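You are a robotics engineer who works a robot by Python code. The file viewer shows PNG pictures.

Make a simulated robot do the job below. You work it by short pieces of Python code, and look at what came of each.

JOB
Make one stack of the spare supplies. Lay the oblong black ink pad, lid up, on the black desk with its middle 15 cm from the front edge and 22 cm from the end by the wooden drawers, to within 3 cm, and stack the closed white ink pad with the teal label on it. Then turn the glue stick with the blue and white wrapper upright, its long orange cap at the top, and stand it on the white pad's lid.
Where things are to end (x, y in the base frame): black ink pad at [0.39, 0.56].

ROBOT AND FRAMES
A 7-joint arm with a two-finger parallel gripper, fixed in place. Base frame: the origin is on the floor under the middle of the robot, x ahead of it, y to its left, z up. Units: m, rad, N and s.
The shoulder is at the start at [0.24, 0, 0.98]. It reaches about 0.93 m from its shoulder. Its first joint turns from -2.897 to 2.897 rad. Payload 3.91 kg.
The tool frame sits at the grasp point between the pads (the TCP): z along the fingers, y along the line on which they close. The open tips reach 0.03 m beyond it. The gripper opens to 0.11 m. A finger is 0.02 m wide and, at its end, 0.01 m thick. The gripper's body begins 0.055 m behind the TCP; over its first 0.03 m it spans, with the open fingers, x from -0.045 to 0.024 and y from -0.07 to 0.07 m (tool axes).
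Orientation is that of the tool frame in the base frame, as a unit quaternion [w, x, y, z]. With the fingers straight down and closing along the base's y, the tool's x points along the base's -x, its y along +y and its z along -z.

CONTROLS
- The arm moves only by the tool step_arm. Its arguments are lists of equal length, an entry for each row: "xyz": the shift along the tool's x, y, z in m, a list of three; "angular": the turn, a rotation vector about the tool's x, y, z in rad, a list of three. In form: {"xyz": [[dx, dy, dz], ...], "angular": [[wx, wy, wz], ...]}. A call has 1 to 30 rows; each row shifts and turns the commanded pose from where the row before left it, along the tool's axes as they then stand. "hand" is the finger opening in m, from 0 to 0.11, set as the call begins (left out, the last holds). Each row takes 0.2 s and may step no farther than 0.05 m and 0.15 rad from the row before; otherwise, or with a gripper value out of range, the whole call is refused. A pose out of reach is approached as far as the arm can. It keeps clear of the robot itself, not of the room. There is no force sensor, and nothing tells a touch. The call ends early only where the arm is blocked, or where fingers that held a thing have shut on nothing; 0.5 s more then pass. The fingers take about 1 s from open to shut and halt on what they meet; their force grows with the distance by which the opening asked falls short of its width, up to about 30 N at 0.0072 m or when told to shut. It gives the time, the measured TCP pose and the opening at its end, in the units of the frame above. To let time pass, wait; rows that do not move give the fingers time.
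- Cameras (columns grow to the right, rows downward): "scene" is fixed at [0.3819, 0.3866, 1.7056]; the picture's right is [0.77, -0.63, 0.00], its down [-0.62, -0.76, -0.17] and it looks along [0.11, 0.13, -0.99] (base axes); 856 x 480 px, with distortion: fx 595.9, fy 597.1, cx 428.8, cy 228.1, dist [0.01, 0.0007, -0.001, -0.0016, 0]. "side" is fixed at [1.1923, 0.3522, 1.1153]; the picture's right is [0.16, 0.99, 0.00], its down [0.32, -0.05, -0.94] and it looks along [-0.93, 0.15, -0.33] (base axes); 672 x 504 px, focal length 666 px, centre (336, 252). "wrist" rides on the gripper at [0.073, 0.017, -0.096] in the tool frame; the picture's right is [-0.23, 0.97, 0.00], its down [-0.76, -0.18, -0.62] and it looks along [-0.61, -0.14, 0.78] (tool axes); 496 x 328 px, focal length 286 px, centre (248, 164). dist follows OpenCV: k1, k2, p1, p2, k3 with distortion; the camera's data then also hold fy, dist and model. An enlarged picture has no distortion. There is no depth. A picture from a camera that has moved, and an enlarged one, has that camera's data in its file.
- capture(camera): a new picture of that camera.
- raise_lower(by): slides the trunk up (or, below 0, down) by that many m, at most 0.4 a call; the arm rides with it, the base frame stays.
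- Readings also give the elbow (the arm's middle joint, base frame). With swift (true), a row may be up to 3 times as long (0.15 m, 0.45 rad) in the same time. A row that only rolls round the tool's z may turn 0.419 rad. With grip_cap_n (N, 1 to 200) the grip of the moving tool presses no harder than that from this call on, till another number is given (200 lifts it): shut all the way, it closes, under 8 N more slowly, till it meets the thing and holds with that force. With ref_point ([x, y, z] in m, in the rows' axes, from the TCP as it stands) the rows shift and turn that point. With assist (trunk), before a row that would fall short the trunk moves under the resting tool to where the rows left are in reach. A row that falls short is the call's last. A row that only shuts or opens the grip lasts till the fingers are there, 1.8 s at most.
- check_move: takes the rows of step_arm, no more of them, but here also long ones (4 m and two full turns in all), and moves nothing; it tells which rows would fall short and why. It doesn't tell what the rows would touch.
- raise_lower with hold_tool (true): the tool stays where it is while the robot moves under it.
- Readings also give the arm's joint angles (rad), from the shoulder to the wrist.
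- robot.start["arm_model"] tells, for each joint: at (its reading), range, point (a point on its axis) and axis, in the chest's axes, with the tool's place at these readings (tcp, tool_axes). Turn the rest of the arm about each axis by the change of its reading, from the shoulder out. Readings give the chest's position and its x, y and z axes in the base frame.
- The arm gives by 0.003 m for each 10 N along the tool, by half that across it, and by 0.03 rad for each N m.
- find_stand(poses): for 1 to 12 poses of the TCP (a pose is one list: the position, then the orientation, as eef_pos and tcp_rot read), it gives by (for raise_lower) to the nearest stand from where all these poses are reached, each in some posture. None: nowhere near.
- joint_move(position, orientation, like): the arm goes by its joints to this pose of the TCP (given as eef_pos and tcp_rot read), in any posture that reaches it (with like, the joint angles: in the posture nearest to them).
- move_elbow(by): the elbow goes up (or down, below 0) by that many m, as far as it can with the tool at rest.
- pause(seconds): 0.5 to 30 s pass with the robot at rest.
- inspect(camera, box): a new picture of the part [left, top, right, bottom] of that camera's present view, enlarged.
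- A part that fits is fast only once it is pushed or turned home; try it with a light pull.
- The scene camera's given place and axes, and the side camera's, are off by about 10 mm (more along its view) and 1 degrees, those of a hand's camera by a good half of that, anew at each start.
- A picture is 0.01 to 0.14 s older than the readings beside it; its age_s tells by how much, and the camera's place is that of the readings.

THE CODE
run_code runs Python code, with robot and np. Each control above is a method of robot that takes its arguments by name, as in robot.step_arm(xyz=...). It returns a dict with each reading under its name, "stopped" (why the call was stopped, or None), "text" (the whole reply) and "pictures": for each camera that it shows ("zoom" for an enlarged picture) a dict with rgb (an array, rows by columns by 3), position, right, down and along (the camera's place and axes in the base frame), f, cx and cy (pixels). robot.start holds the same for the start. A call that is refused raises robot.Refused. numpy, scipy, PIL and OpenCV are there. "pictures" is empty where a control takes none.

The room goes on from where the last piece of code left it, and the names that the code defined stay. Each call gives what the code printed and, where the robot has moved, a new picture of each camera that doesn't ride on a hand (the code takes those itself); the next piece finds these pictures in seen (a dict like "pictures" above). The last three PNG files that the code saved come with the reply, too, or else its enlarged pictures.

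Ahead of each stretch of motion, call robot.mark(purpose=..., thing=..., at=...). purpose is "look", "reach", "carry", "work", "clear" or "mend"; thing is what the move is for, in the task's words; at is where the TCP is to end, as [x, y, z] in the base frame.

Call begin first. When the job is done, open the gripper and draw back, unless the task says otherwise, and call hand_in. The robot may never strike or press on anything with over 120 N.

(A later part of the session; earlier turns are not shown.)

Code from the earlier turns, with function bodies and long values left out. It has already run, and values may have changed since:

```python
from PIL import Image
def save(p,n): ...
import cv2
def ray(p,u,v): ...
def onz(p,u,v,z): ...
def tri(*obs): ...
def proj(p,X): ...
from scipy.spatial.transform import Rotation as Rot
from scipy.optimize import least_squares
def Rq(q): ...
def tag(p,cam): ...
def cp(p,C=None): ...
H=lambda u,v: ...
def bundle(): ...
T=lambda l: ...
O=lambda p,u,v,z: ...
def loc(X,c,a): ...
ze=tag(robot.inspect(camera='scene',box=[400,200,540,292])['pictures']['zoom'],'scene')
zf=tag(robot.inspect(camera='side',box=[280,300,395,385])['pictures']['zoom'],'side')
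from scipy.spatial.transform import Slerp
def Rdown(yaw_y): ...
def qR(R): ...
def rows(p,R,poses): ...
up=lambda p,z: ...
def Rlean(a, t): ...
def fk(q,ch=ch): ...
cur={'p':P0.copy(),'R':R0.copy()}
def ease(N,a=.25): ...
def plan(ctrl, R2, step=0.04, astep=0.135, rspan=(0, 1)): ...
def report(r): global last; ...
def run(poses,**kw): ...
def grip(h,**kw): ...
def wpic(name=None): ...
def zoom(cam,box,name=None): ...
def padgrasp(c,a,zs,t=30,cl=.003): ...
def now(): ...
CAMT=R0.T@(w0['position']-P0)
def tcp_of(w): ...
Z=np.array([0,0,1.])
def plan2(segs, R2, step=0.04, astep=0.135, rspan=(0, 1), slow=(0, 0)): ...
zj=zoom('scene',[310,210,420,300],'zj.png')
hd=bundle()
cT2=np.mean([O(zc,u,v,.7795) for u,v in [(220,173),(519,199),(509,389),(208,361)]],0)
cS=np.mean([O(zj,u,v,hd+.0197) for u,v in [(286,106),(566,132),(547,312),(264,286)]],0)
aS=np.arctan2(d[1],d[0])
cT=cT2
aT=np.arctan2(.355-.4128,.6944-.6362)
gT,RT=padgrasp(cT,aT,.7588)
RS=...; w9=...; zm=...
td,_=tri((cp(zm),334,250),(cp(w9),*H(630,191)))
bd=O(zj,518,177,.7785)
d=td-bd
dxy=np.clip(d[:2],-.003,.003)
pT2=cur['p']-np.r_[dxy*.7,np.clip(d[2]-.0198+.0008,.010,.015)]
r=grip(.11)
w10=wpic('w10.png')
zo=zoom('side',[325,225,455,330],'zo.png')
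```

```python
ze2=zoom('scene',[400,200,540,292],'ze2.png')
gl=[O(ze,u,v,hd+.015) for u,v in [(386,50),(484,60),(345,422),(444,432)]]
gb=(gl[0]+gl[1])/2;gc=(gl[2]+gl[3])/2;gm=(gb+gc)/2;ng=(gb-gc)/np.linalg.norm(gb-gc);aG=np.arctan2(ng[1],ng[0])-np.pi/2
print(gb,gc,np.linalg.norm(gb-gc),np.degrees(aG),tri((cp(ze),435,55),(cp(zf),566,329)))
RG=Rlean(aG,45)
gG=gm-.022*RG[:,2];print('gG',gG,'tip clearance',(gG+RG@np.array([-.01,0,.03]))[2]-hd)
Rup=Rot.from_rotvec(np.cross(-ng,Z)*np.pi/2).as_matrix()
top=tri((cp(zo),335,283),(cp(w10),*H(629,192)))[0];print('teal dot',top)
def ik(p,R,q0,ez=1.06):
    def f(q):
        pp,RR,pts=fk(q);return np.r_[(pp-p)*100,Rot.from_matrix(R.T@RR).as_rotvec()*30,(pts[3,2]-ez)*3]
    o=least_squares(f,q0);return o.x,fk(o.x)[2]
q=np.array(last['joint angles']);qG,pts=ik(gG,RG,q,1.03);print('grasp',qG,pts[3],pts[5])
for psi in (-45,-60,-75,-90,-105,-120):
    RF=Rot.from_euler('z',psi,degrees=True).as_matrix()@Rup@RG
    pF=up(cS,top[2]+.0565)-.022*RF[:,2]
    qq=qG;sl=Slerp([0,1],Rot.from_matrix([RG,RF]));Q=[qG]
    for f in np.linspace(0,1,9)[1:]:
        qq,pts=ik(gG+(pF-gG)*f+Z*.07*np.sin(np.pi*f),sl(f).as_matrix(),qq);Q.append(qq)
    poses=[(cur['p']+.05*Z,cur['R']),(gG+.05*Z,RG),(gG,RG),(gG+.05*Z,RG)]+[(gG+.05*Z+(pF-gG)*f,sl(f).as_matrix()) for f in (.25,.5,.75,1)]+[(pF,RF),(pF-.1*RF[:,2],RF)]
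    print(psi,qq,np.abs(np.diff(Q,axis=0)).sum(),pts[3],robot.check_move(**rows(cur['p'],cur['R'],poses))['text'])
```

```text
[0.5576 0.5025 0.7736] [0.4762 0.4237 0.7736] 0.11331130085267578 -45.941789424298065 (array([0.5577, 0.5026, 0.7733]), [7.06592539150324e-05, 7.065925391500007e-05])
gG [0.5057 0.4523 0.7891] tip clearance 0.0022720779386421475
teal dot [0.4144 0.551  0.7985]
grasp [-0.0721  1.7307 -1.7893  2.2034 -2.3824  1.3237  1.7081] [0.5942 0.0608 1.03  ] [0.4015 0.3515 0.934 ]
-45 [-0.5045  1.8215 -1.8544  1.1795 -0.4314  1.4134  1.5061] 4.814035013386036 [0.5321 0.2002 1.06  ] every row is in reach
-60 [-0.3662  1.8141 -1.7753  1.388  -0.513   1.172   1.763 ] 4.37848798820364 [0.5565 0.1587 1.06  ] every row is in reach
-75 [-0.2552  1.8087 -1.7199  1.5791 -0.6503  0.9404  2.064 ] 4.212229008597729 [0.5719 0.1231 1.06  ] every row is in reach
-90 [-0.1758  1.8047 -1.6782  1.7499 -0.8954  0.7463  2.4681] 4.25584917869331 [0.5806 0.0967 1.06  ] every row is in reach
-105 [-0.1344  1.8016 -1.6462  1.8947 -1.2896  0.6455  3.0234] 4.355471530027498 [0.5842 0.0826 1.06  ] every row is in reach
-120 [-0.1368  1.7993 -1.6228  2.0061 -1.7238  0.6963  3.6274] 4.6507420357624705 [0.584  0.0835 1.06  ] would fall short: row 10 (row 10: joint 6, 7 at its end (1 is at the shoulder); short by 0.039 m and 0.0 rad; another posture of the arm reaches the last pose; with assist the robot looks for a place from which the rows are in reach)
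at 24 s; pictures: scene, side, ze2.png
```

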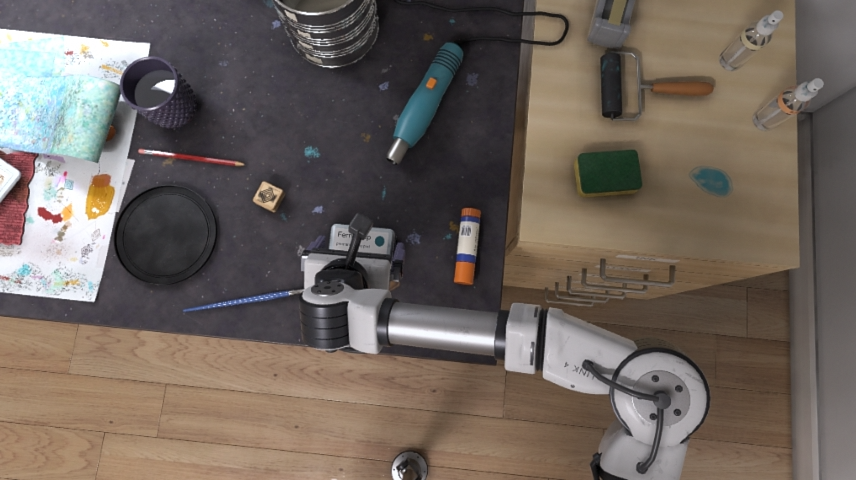

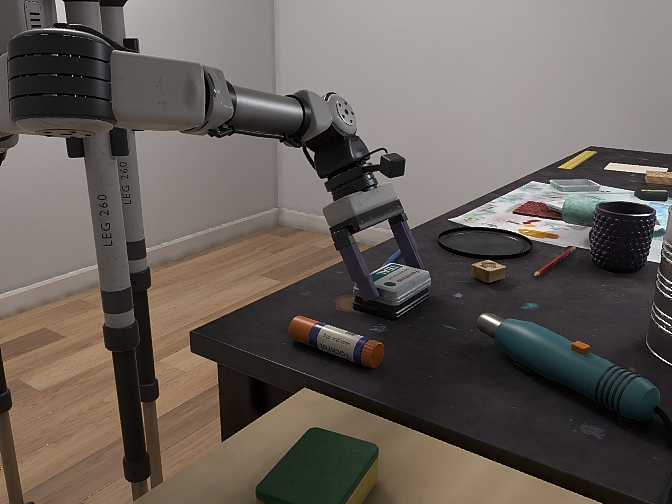

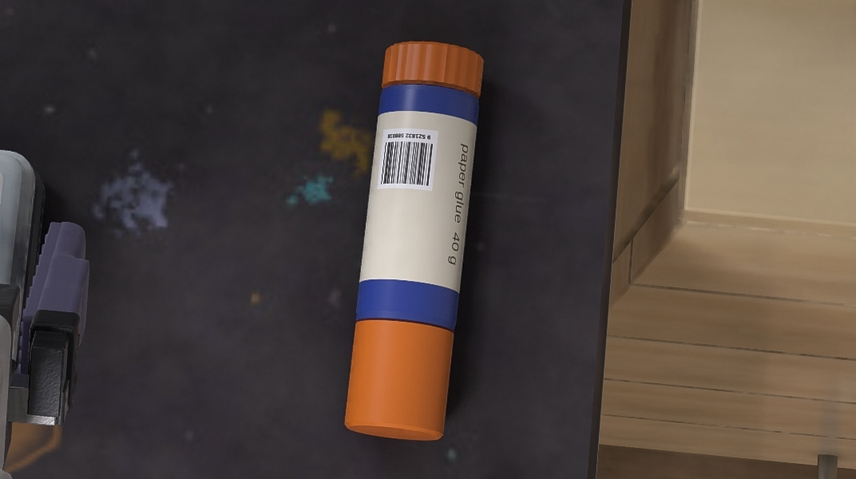

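```python
gG=gm+.002*ng-.0225*RG[:,2]
preG=gG-.02*RG[:,2]+.03*Z;p=cur['p'];zt=cur['R'][:,2]
ps=plan2([[p-.034*zt],[p-.075*zt,preG+.04*Z-.02*RG[:,2],preG]],RG,step=.03,slow=(.025,0),rspan=(.15,.95))
print(len(ps));print(np.array([loc(a+R@np.array([-.01,-.055,.03]),cS,aS) for a,R in ps]))
robot.mark(purpose='reach',thing='glue stick',at=gG.tolist())
r=run(ps)
w11=wpic('w11.png');zp=zoom('scene',[310,205,420,295],'zp.png')
print([proj(cp(w11),X)*2 for X in gl])
```

```text
11
[[-0.0554 -0.0067  0.7871]
 [-0.0554 -0.0135  0.7989]
 [-0.0553 -0.0212  0.8122]
 [-0.0435 -0.0268  0.827 ]
 [-0.0186 -0.026   0.8364]
 [ 0.0082 -0.0222  0.8408]
 [ 0.0351 -0.0169  0.8418]
 [ 0.0617 -0.0104  0.8392]
 [ 0.0867 -0.0026  0.8316]
 [ 0.1041  0.0054  0.8154]
 [ 0.1063  0.0084  0.8054]]
t 26.1 stopped None pos [0.4953 0.4431 0.8344] err [-0.0014 -0.0005  0.0008] rot err [-0.002   0.0022 -0.0001] open 0.11
 q [-0.049, 1.827, -1.698, 2.248, -2.255, 1.339, 1.703] elbow [0.5847, 0.0507, 1.0689] chest [0.141, 0.0007, 0.9798] []
[array([456.8517,  90.1503]), array([546.6329,  67.0766]), array([513.3667, 438.8207]), array([610.298 , 422.6456])]
at 26 s; pictures: scene, side, w11.png, zp.png
```

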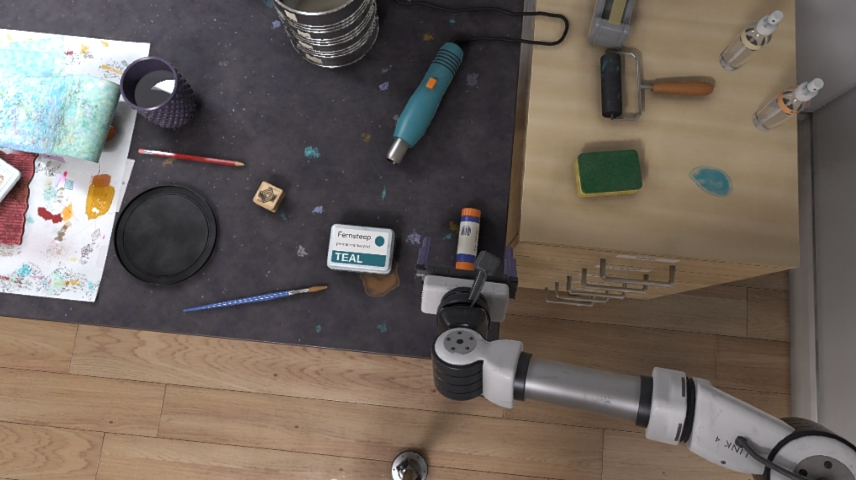

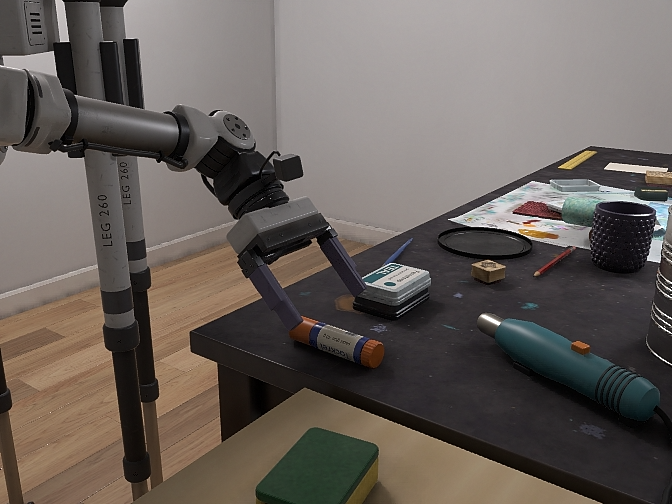

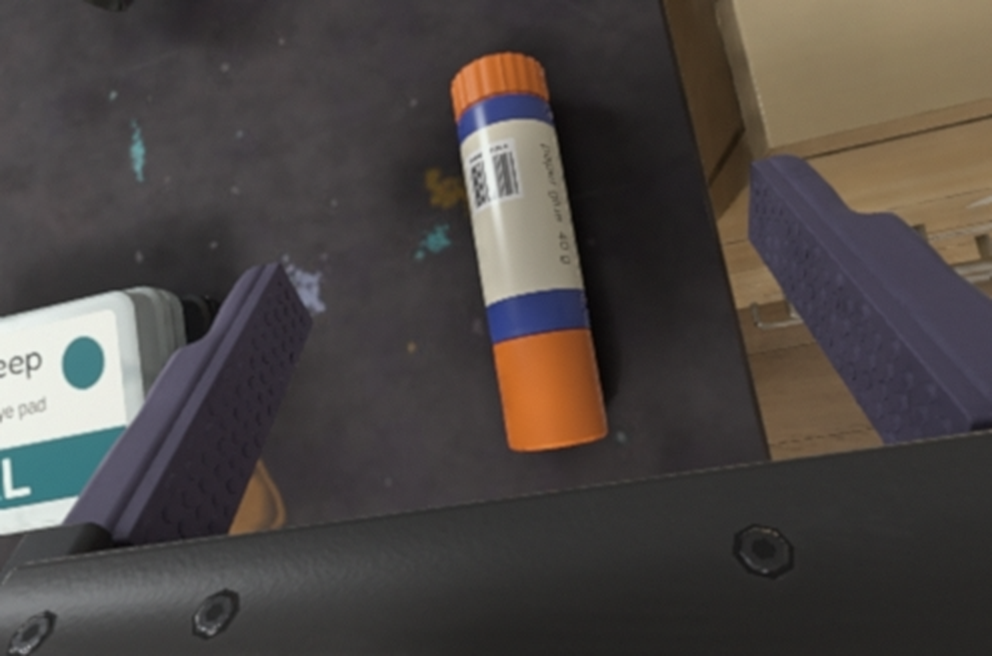

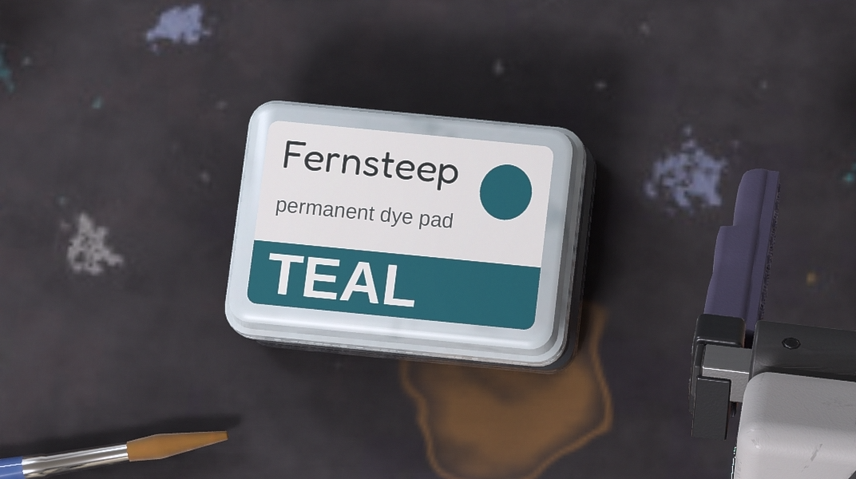

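```python
top,_=tri((cp(zo),335,283),(cp(zp),506,192),(cp(w11),*H(83,362)));print(top,_)
cW=np.mean([O(zp,u,v,top[2]) for u,v in [(269,120),(554,147),(534,331),(246,302)]],0);print('white lid',cW)
gG=gG-.0006*RG[:,1]
robot.mark(purpose='reach',thing='glue stick',at=gG.tolist())
r=run(plan([gG],RG,step=.014),hand=.06)
r=grip(0.0,grip_cap_n=20)
w12=wpic('w12.png');zq=zoom('side',[270,280,400,385],'zq.png')
```

```text
[0.4137 0.551  0.7988] [0.0005852334824826254, 0.000768877325355257, 0.0011243524910032221]
white lid [0.3854 0.5626 0.7988]
t 27.6 stopped None pos [0.5064 0.4522 0.7909] err [-0.0001 -0.0017  0.0014] rot err [-0.0038  0.0015 -0.0008] open 0.074
 q [-0.08, 1.768, -1.803, 2.199, -2.363, 1.302, 1.728] elbow [0.5895, 0.06, 1.0413] chest [0.141, 0.0006, 0.9803] []
t 29.6 stopped None pos [0.5064 0.4522 0.7908] err [-0.0001 -0.0017  0.0013] rot err [-0.0038  0.0015 -0.0008] open 0.0276
 q [-0.08, 1.768, -1.803, 2.199, -2.365, 1.302, 1.728] elbow [0.5895, 0.06, 1.0413] chest [0.141, 0.0007, 0.9803] []
at 30 s; pictures: scene, side, w12.png, zq.png
```

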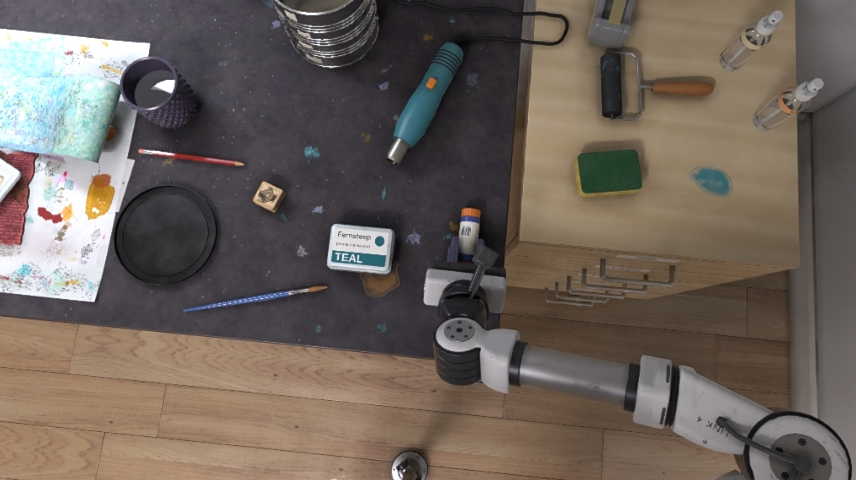

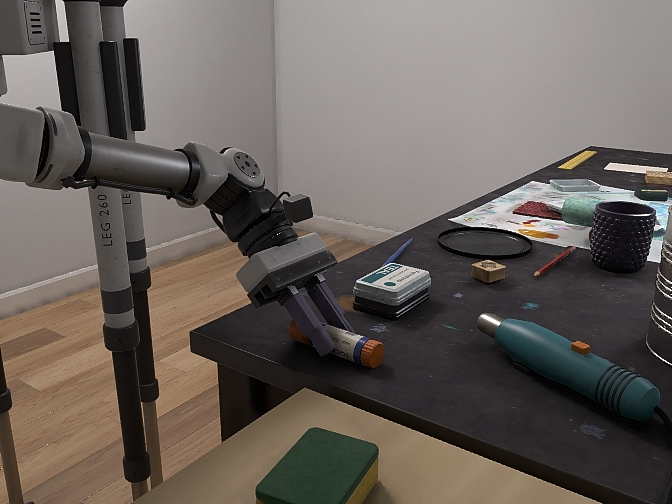

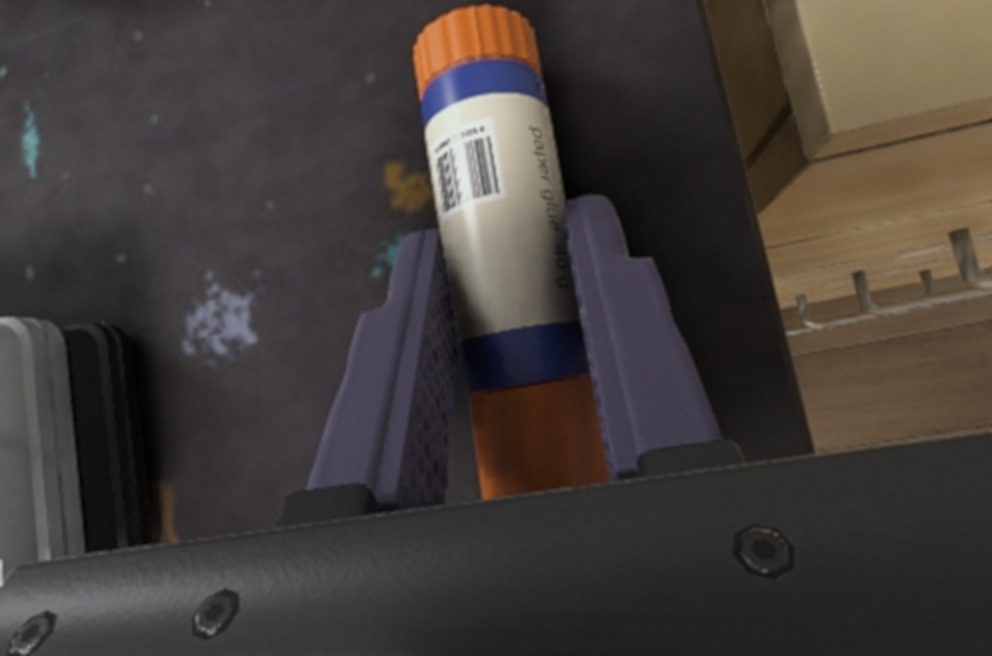

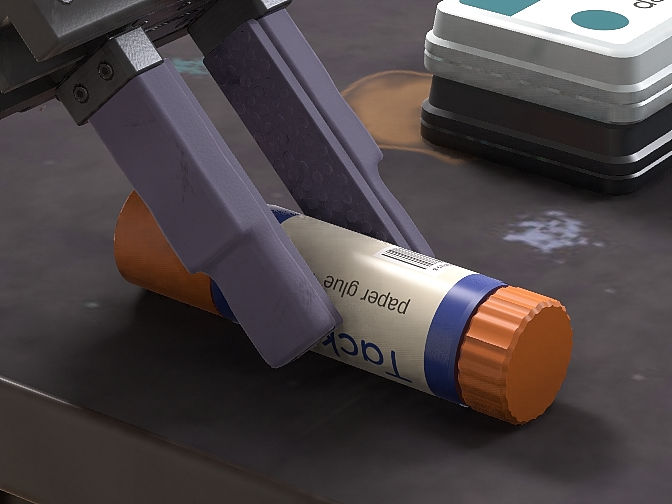

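```python
bT=RG.T@(gb-gG);cTl=RG.T@(gc-gG);bT[1]=0;cTl[1]=0;print(bT,cTl)
RF=Rot.from_euler('z',-72,degrees=True).as_matrix()@Rup@RG
print('axis',RF@(cTl-bT))
pF=cW-RF@bT
p=cur['p']
ps=plan2([[p+.02*Z],[p+.11*Z,pF+.075*Z,pF+.015*Z]],RF,step=.03,astep=.13,slow=(.01,.01),rspan=(.08,.92))
print(len(ps),pF)
for a,R in ps: print(loc(a+R@bT,cW,aS),loc(a+R@cTl,cW,aS),loc(a+R@CAMT,cW,aS),round(min((a+R@np.array([x,y,-.055]))[2] for x in (-.045,.024) for y in (-.07,.07)),3))
print(robot.check_move(**rows(cur['p'],cur['R'],ps))['text'])
```

```text
[0.0386 0.     0.0611] [-0.0415  0.     -0.019 ]
axis [-0.      0.      0.1133]
21 [0.3995 0.5551 0.8694]
[0.1643 0.0779 0.7773] [ 0.1615 -0.0354  0.7773] [ 0.1794 -0.0089  0.9136] 0.8
[0.1643 0.0779 0.7864] [ 0.1615 -0.0354  0.7864] [ 0.1794 -0.0089  0.9227] 0.809
[0.1645 0.0775 0.8021] [ 0.1599 -0.0357  0.8046] [ 0.1805 -0.0066  0.94  ] 0.827
[0.1639 0.0754 0.8118] [ 0.1527 -0.0366  0.8244] [0.1841 0.0021 0.9552] 0.845
[0.1622 0.0726 0.816 ] [ 0.1452 -0.037   0.8389] [0.1876 0.0103 0.9637] 0.858
[0.1587 0.0692 0.8196] [ 0.1367 -0.0369  0.853 ] [0.1902 0.0178 0.9703] 0.871
[0.1535 0.0651 0.8228] [ 0.1275 -0.0361  0.8666] [0.192  0.0244 0.9751] 0.884
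[0.1468 0.0604 0.8255] [ 0.1178 -0.0349  0.8795] [0.193  0.03   0.9781] 0.896
[0.1387 0.0553 0.828 ] [ 0.1077 -0.0331  0.8917] [0.1932 0.0347 0.9794] 0.908
[0.1294 0.0498 0.8301] [ 0.0975 -0.0309  0.9031] [0.1927 0.0382 0.9791] 0.919
[0.1189 0.0439 0.8321] [ 0.0872 -0.0281  0.9136] [0.1913 0.0406 0.9773] 0.926
[0.1073 0.0378 0.8339] [ 0.077  -0.025   0.9232] [0.189  0.0418 0.974 ] 0.929
[0.0947 0.0316 0.8356] [ 0.0668 -0.0215  0.9318] [0.1859 0.0418 0.9695] 0.932
[0.0813 0.0253 0.8372] [ 0.0568 -0.0177  0.9392] [0.1817 0.0406 0.9638] 0.934
[0.0671 0.019  0.8386] [ 0.047  -0.0136  0.9452] [0.1766 0.0381 0.9568] 0.935
[0.0522 0.0129 0.8396] [ 0.0374 -0.0094  0.9497] [0.1704 0.0345 0.9487] 0.935
[0.0366 0.0071 0.8399] [ 0.0281 -0.0051  0.9523] [0.163  0.0298 0.9391] 0.934
[0.016  0.0015 0.8372] [ 0.0143 -0.0008  0.9505] [0.1499 0.024  0.9261] 0.93
[0.0026 0.     0.8261] [0.0026 0.     0.9394] [0.1382 0.0224 0.9125] 0.919
[0.0002 0.     0.8175] [0.0002 0.     0.9308] [0.1358 0.0223 0.9039] 0.91
[0.     0.     0.8138] [0.     0.     0.9271] [0.1356 0.0223 0.9002] 0.906
every row is in reach
at 30 s; pictures: scene, side
```

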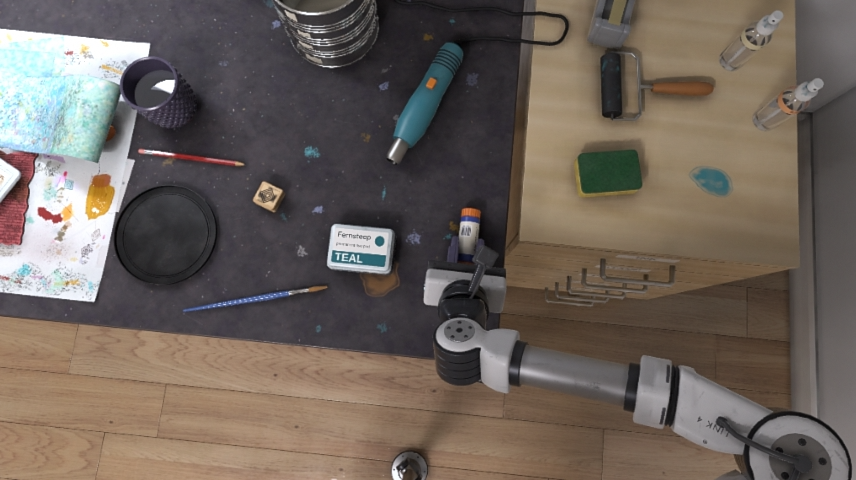

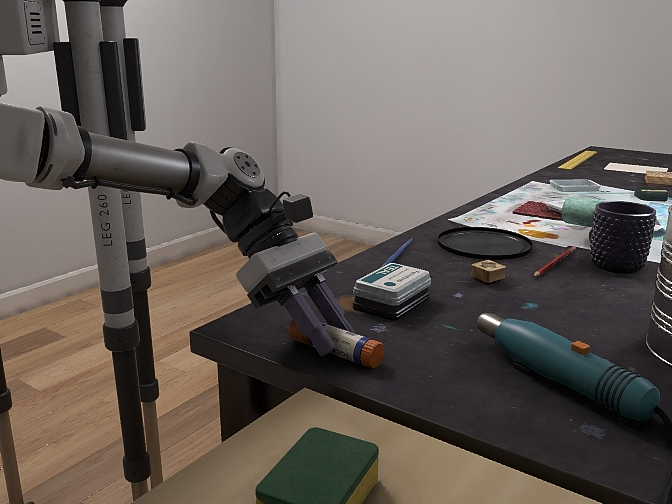

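```python
robot.mark(purpose='carry',thing='glue stick',at=pF.tolist())
r=run(ps)
w13=wpic('w13.png');zr=zoom('side',[290,160,500,325],'zr.png')
for X in (cur['p']+RF@bT,cur['p']+RF@cTl,cW): print(proj(cp(zr),X),proj(cp(w13),X)*2)
```

```text
t 34.3 stopped None pos [0.3976 0.5547 0.8863] err [-0.0019 -0.0004  0.0019] rot err [-0.0007  0.0053 -0.0027] open 0.0276
 q [-0.298, 1.459, -1.323, 1.534, -1.11, 1.286, 2.276] elbow [0.5745, 0.1385, 0.9496] chest [0.1407, 0.0003, 0.981] []
[331.7243 319.976 ] [471.429   38.0932]
[341.6271  64.0222] [549.7748 516.3374]
[330.4746 352.2778] [462.1897 -18.3061]
at 34 s; pictures: scene, side, w13.png, zr.png
```

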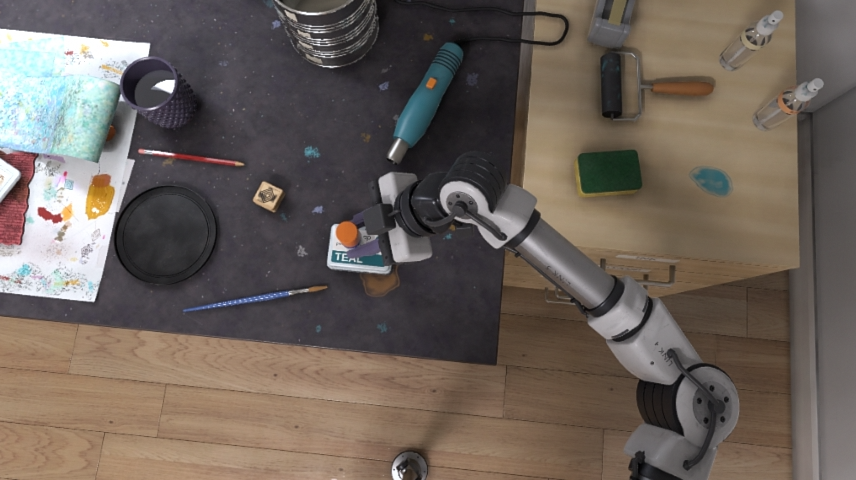

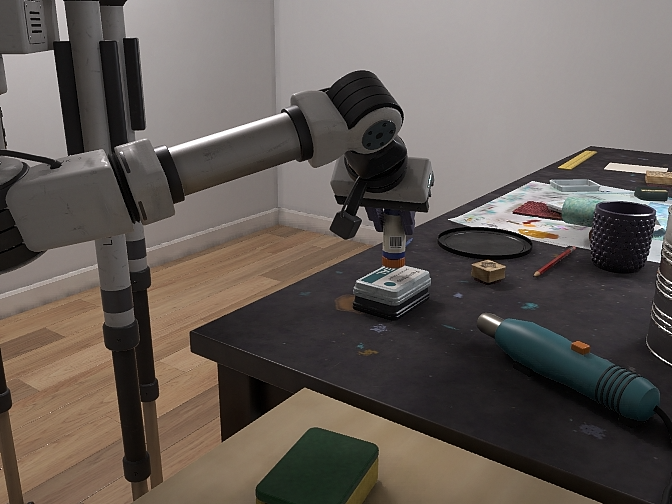

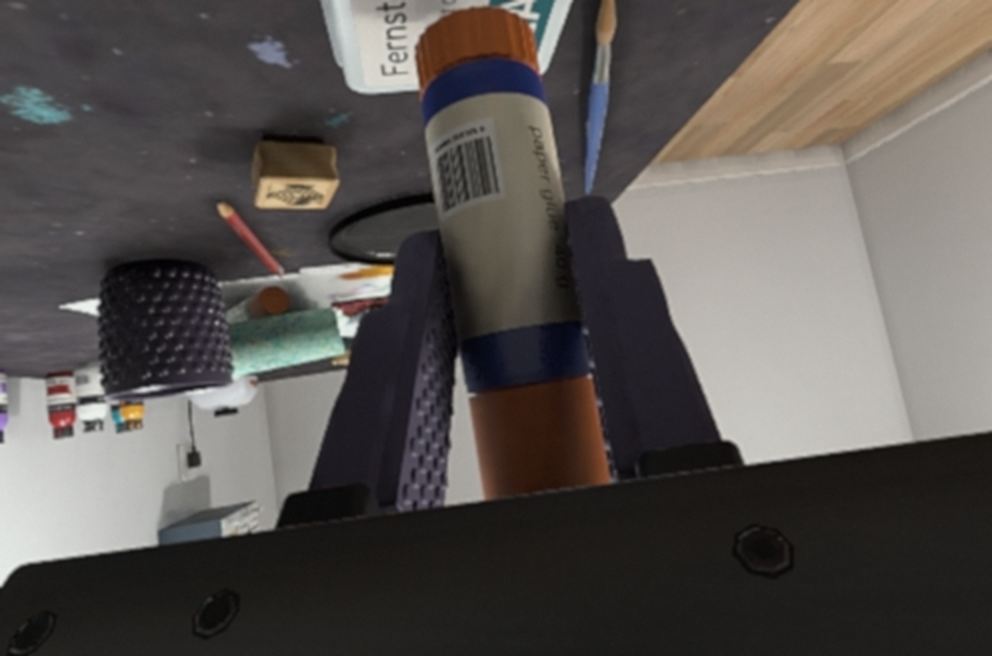

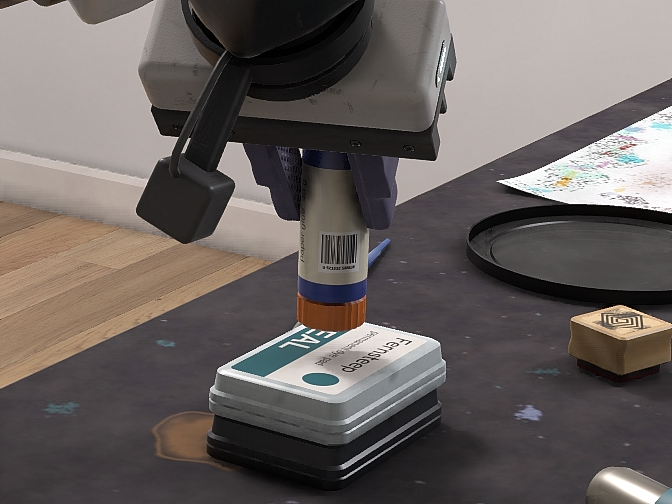

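```python
zs=zoom('side',[340,225,452,309]);zt_=zoom('scene',[290,200,430,280],'zt.png')
im=zs['rgb'].copy();q=cp(zs)
b=cur['p']+RF@bT
for c,col in ((b,(0,255,0)),(cW,(255,0,0))):
    for a in np.linspace(0,2*np.pi,40):
        u=proj(q,c+.0148*np.array([np.cos(a),np.sin(a),0]));cv2.circle(im,(int(round(u[0])),int(round(u[1]))),1,col,-1)
Image.fromarray(im).save('zs.png')
print('px per mm',(proj(q,b)-proj(q,b+.001*Z))[1],'cap pred',proj(cp(zt_),cur['p']+RF@cTl),zt_['f']/.78/1000)
```

```text
px per mm 4.254833960521694 cap pred [356.0839 192.8789] 4.584358974358975
at 34 s; pictures: zt.png, zs.png
```

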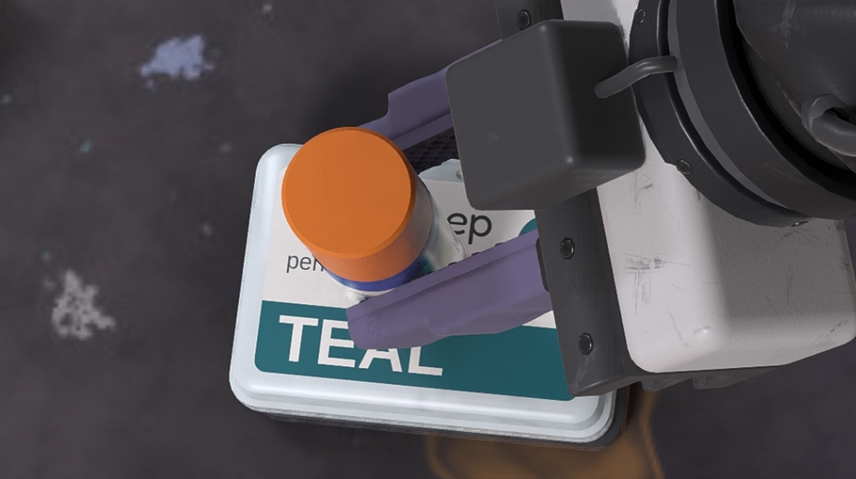

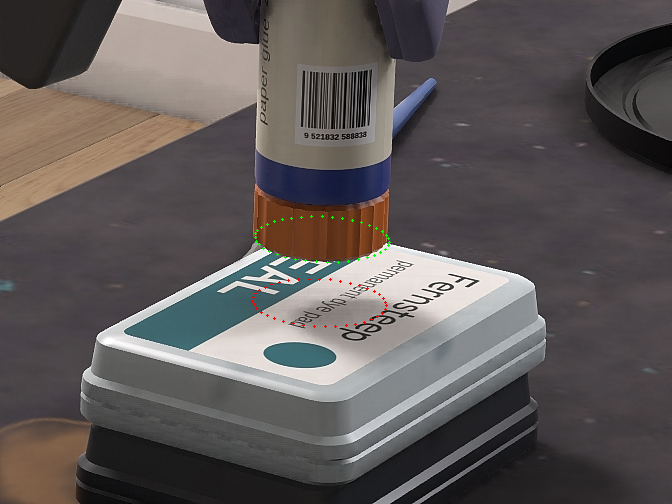

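```python
pF2=cur['p']-.0157*Z
robot.mark(purpose='carry',thing='glue stick',at=pF2.tolist())
r=run(plan([pF2],RF,step=.006))
zu=zoom('side',[340,225,452,309]);w14=wpic('w14.png')
im=zu['rgb'].copy();q=cp(zu)
for a in np.linspace(0,2*np.pi,40):
    u=proj(q,cW+.0148*np.array([np.cos(a),np.sin(a),0]));cv2.circle(im,(int(round(u[0])),int(round(u[1]))),1,(0,255,0),-1)
Image.fromarray(im).save('zu.png')
```

```text
t 35.4 stopped None pos [0.3984 0.5532 0.8732] err [-0.0011 -0.0019  0.0045] rot err [-0.0007  0.0053 -0.0027] open 0.0276
 q [-0.291, 1.442, -1.34, 1.539, -1.122, 1.272, 2.262] elbow [0.5761, 0.1349, 0.9442] chest [0.1407, 0.0002, 0.981] []
at 35 s; pictures: scene, side, w14.png, zu.png
```

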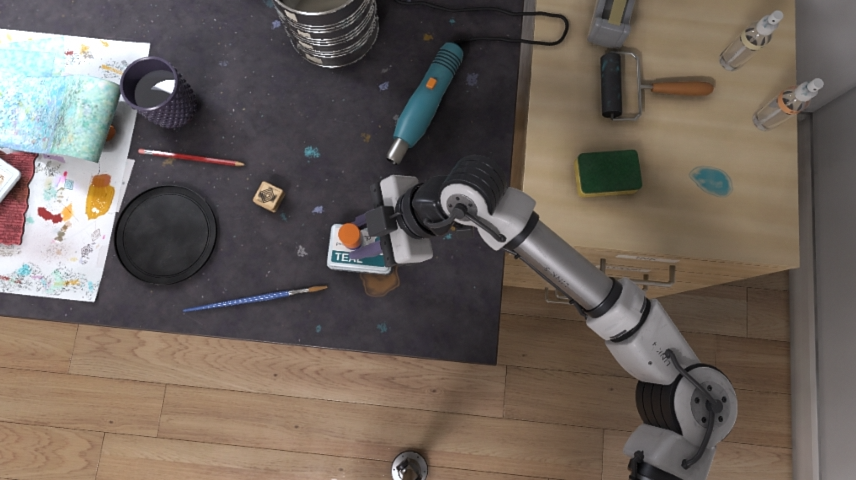

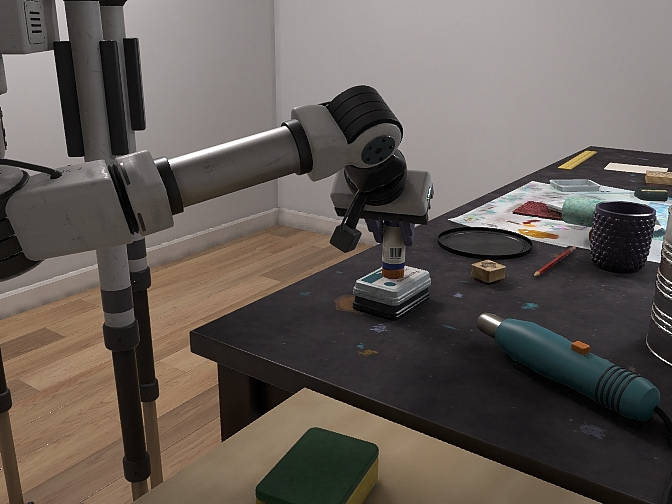

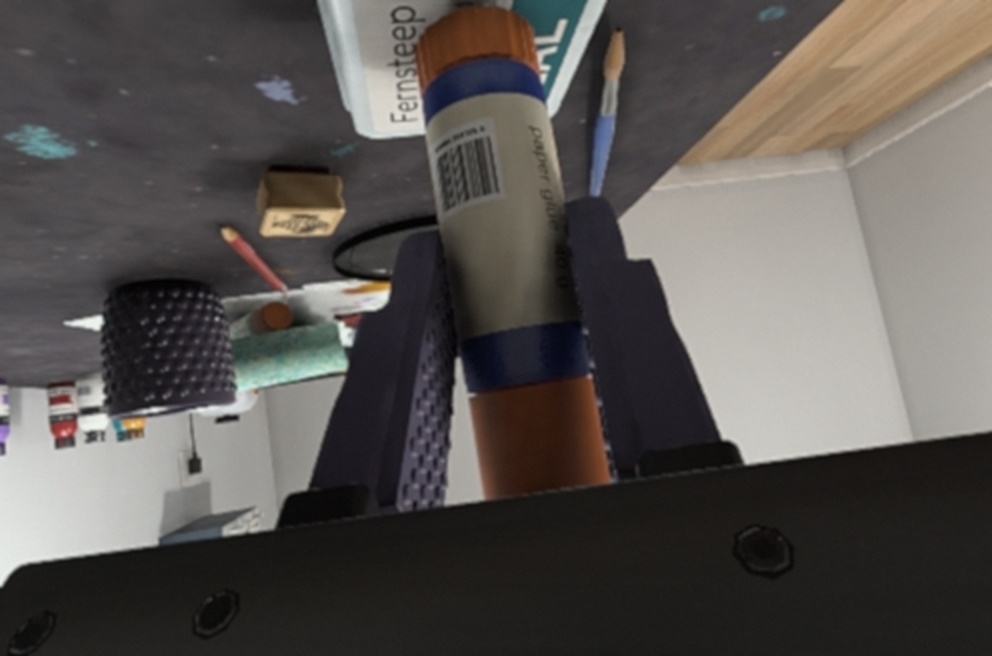

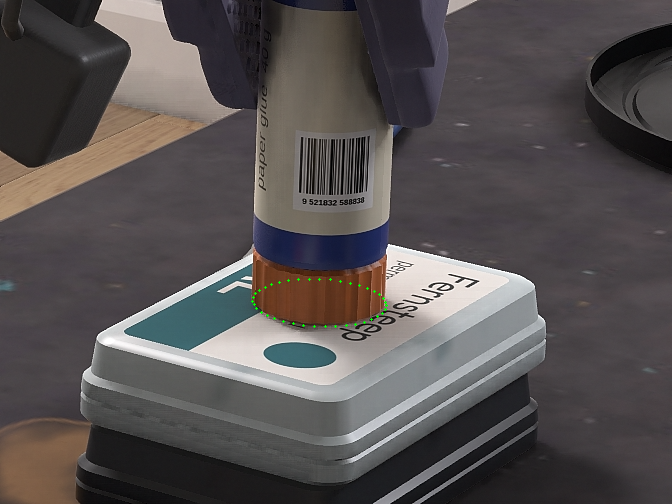

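```python
Image.fromarray(zu['rgb'][230:370,225:415]).resize((950,700),Image.LANCZOS).save('zu2.png')
zv=zoom('wrist',[195,0,285,60],'zv.png')
print(tcp_of(w14)[0]-cur['p'])
```

```text
[-0.0022  0.0002  0.0029]
at 35 s; pictures: zu2.png, zv.png
```

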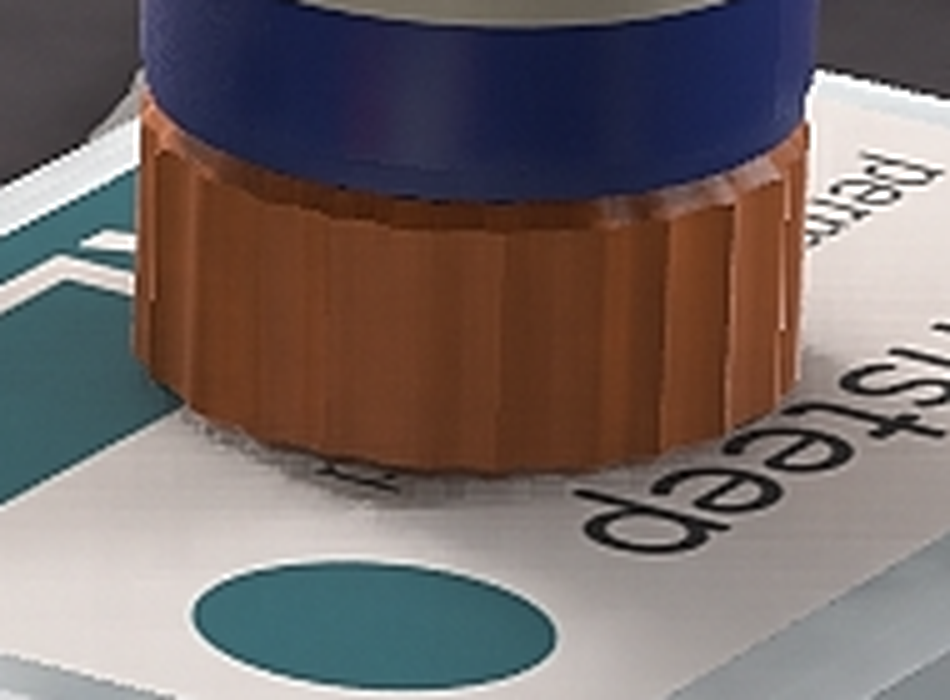

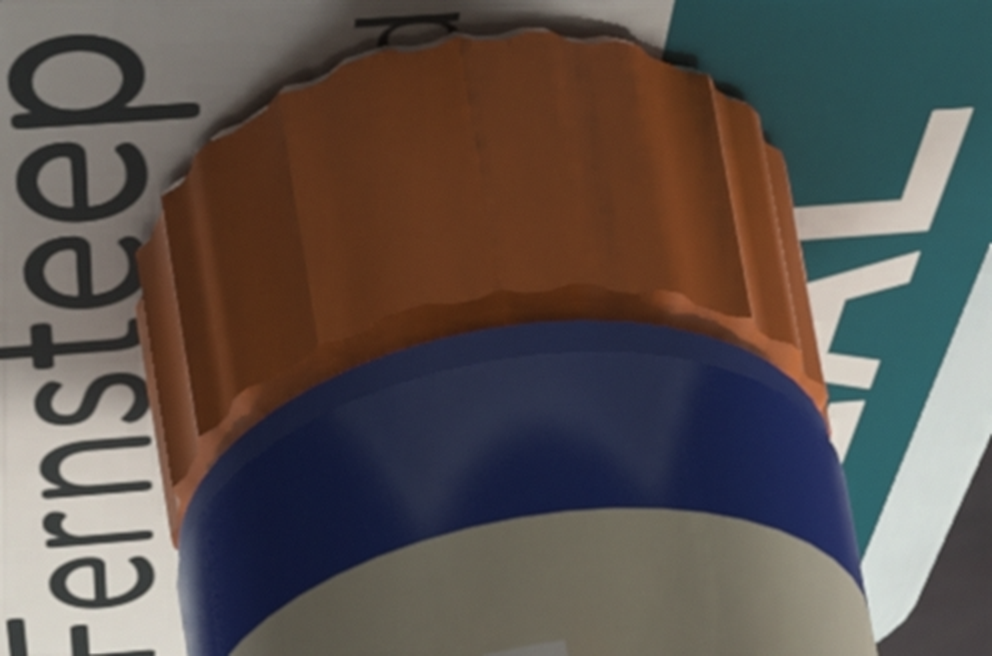

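```python
pE=cur['p']-.13*RF[:,2]+.015*Z
robot.mark(purpose='clear',thing='glue stick',at=pE.tolist())
r=grip(.075)
zw=zoom('side',[290,160,500,325],'zw.png')
if r['opening']>.065:
    r=run(plan([cur['p']-.07*RF[:,2],pE],RF,step=.025))
zx=zoom('side',[290,170,500,330],'zx.png');zy=zoom('scene',[270,190,450,295],'zy.png')
```

```text
t 36.6 stopped None pos [0.4    0.5533 0.8707] err [ 0.0005 -0.0018  0.002 ] rot err [-0.0019  0.0033 -0.0043] open 0.0747
 q [-0.29, 1.438, -1.342, 1.541, -1.122, 1.271, 2.26] elbow [0.574, 0.1354, 0.9416] chest [0.1407, 0.0003, 0.9809] []
t 38.7 stopped None pos [0.4797 0.5126 0.9767] err [-0.001   0.0005  0.0011] rot err [ 0.0001  0.0021 -0.0046] open 0.0747
 q [-0.206, 1.58, -1.208, 1.41, -0.963, 1.489, 2.19] elbow [0.5836, 0.1033, 0.9959] chest [0.1407, 0.0003, 0.9809] []
at 39 s; pictures: scene, side, zw.png, zx.png, zy.png
```

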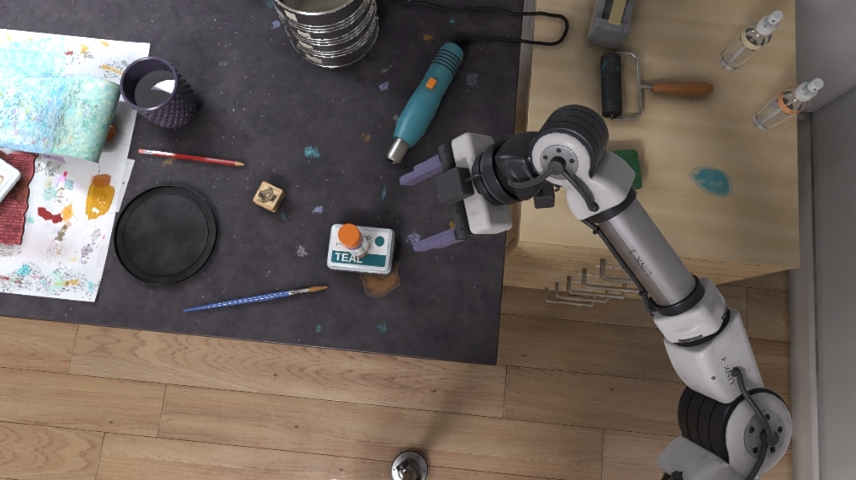

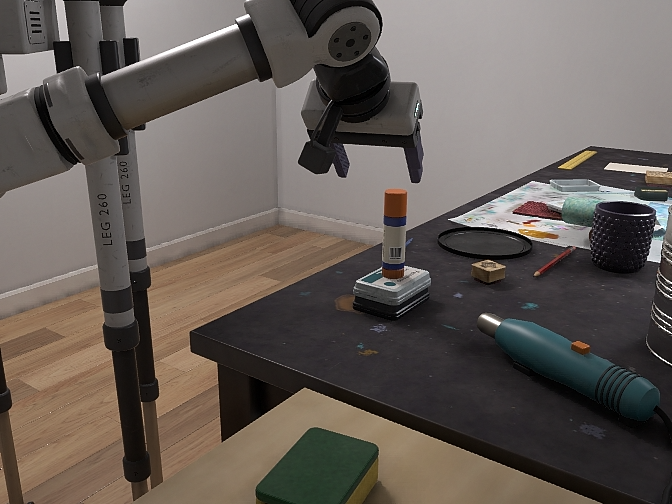

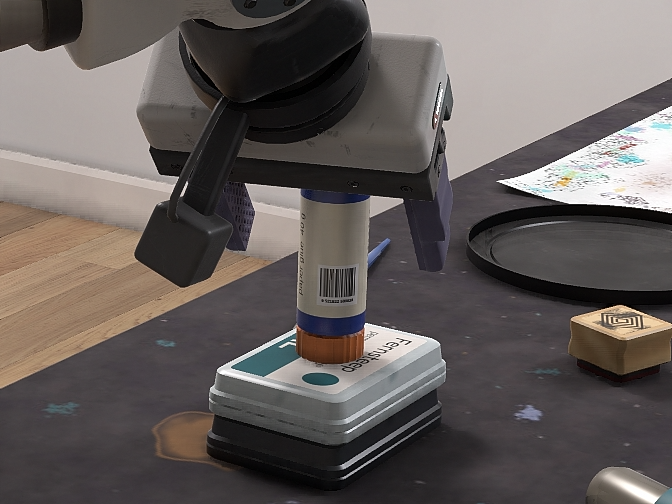

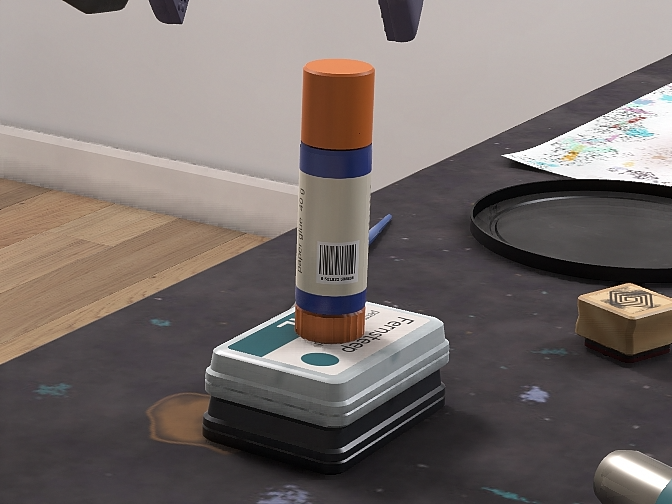

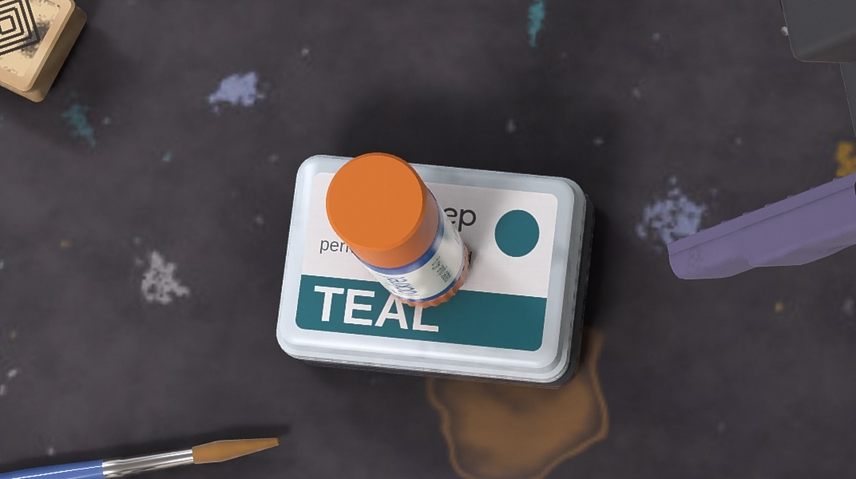

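Request:
hand_in()

```text
Handed in.
```

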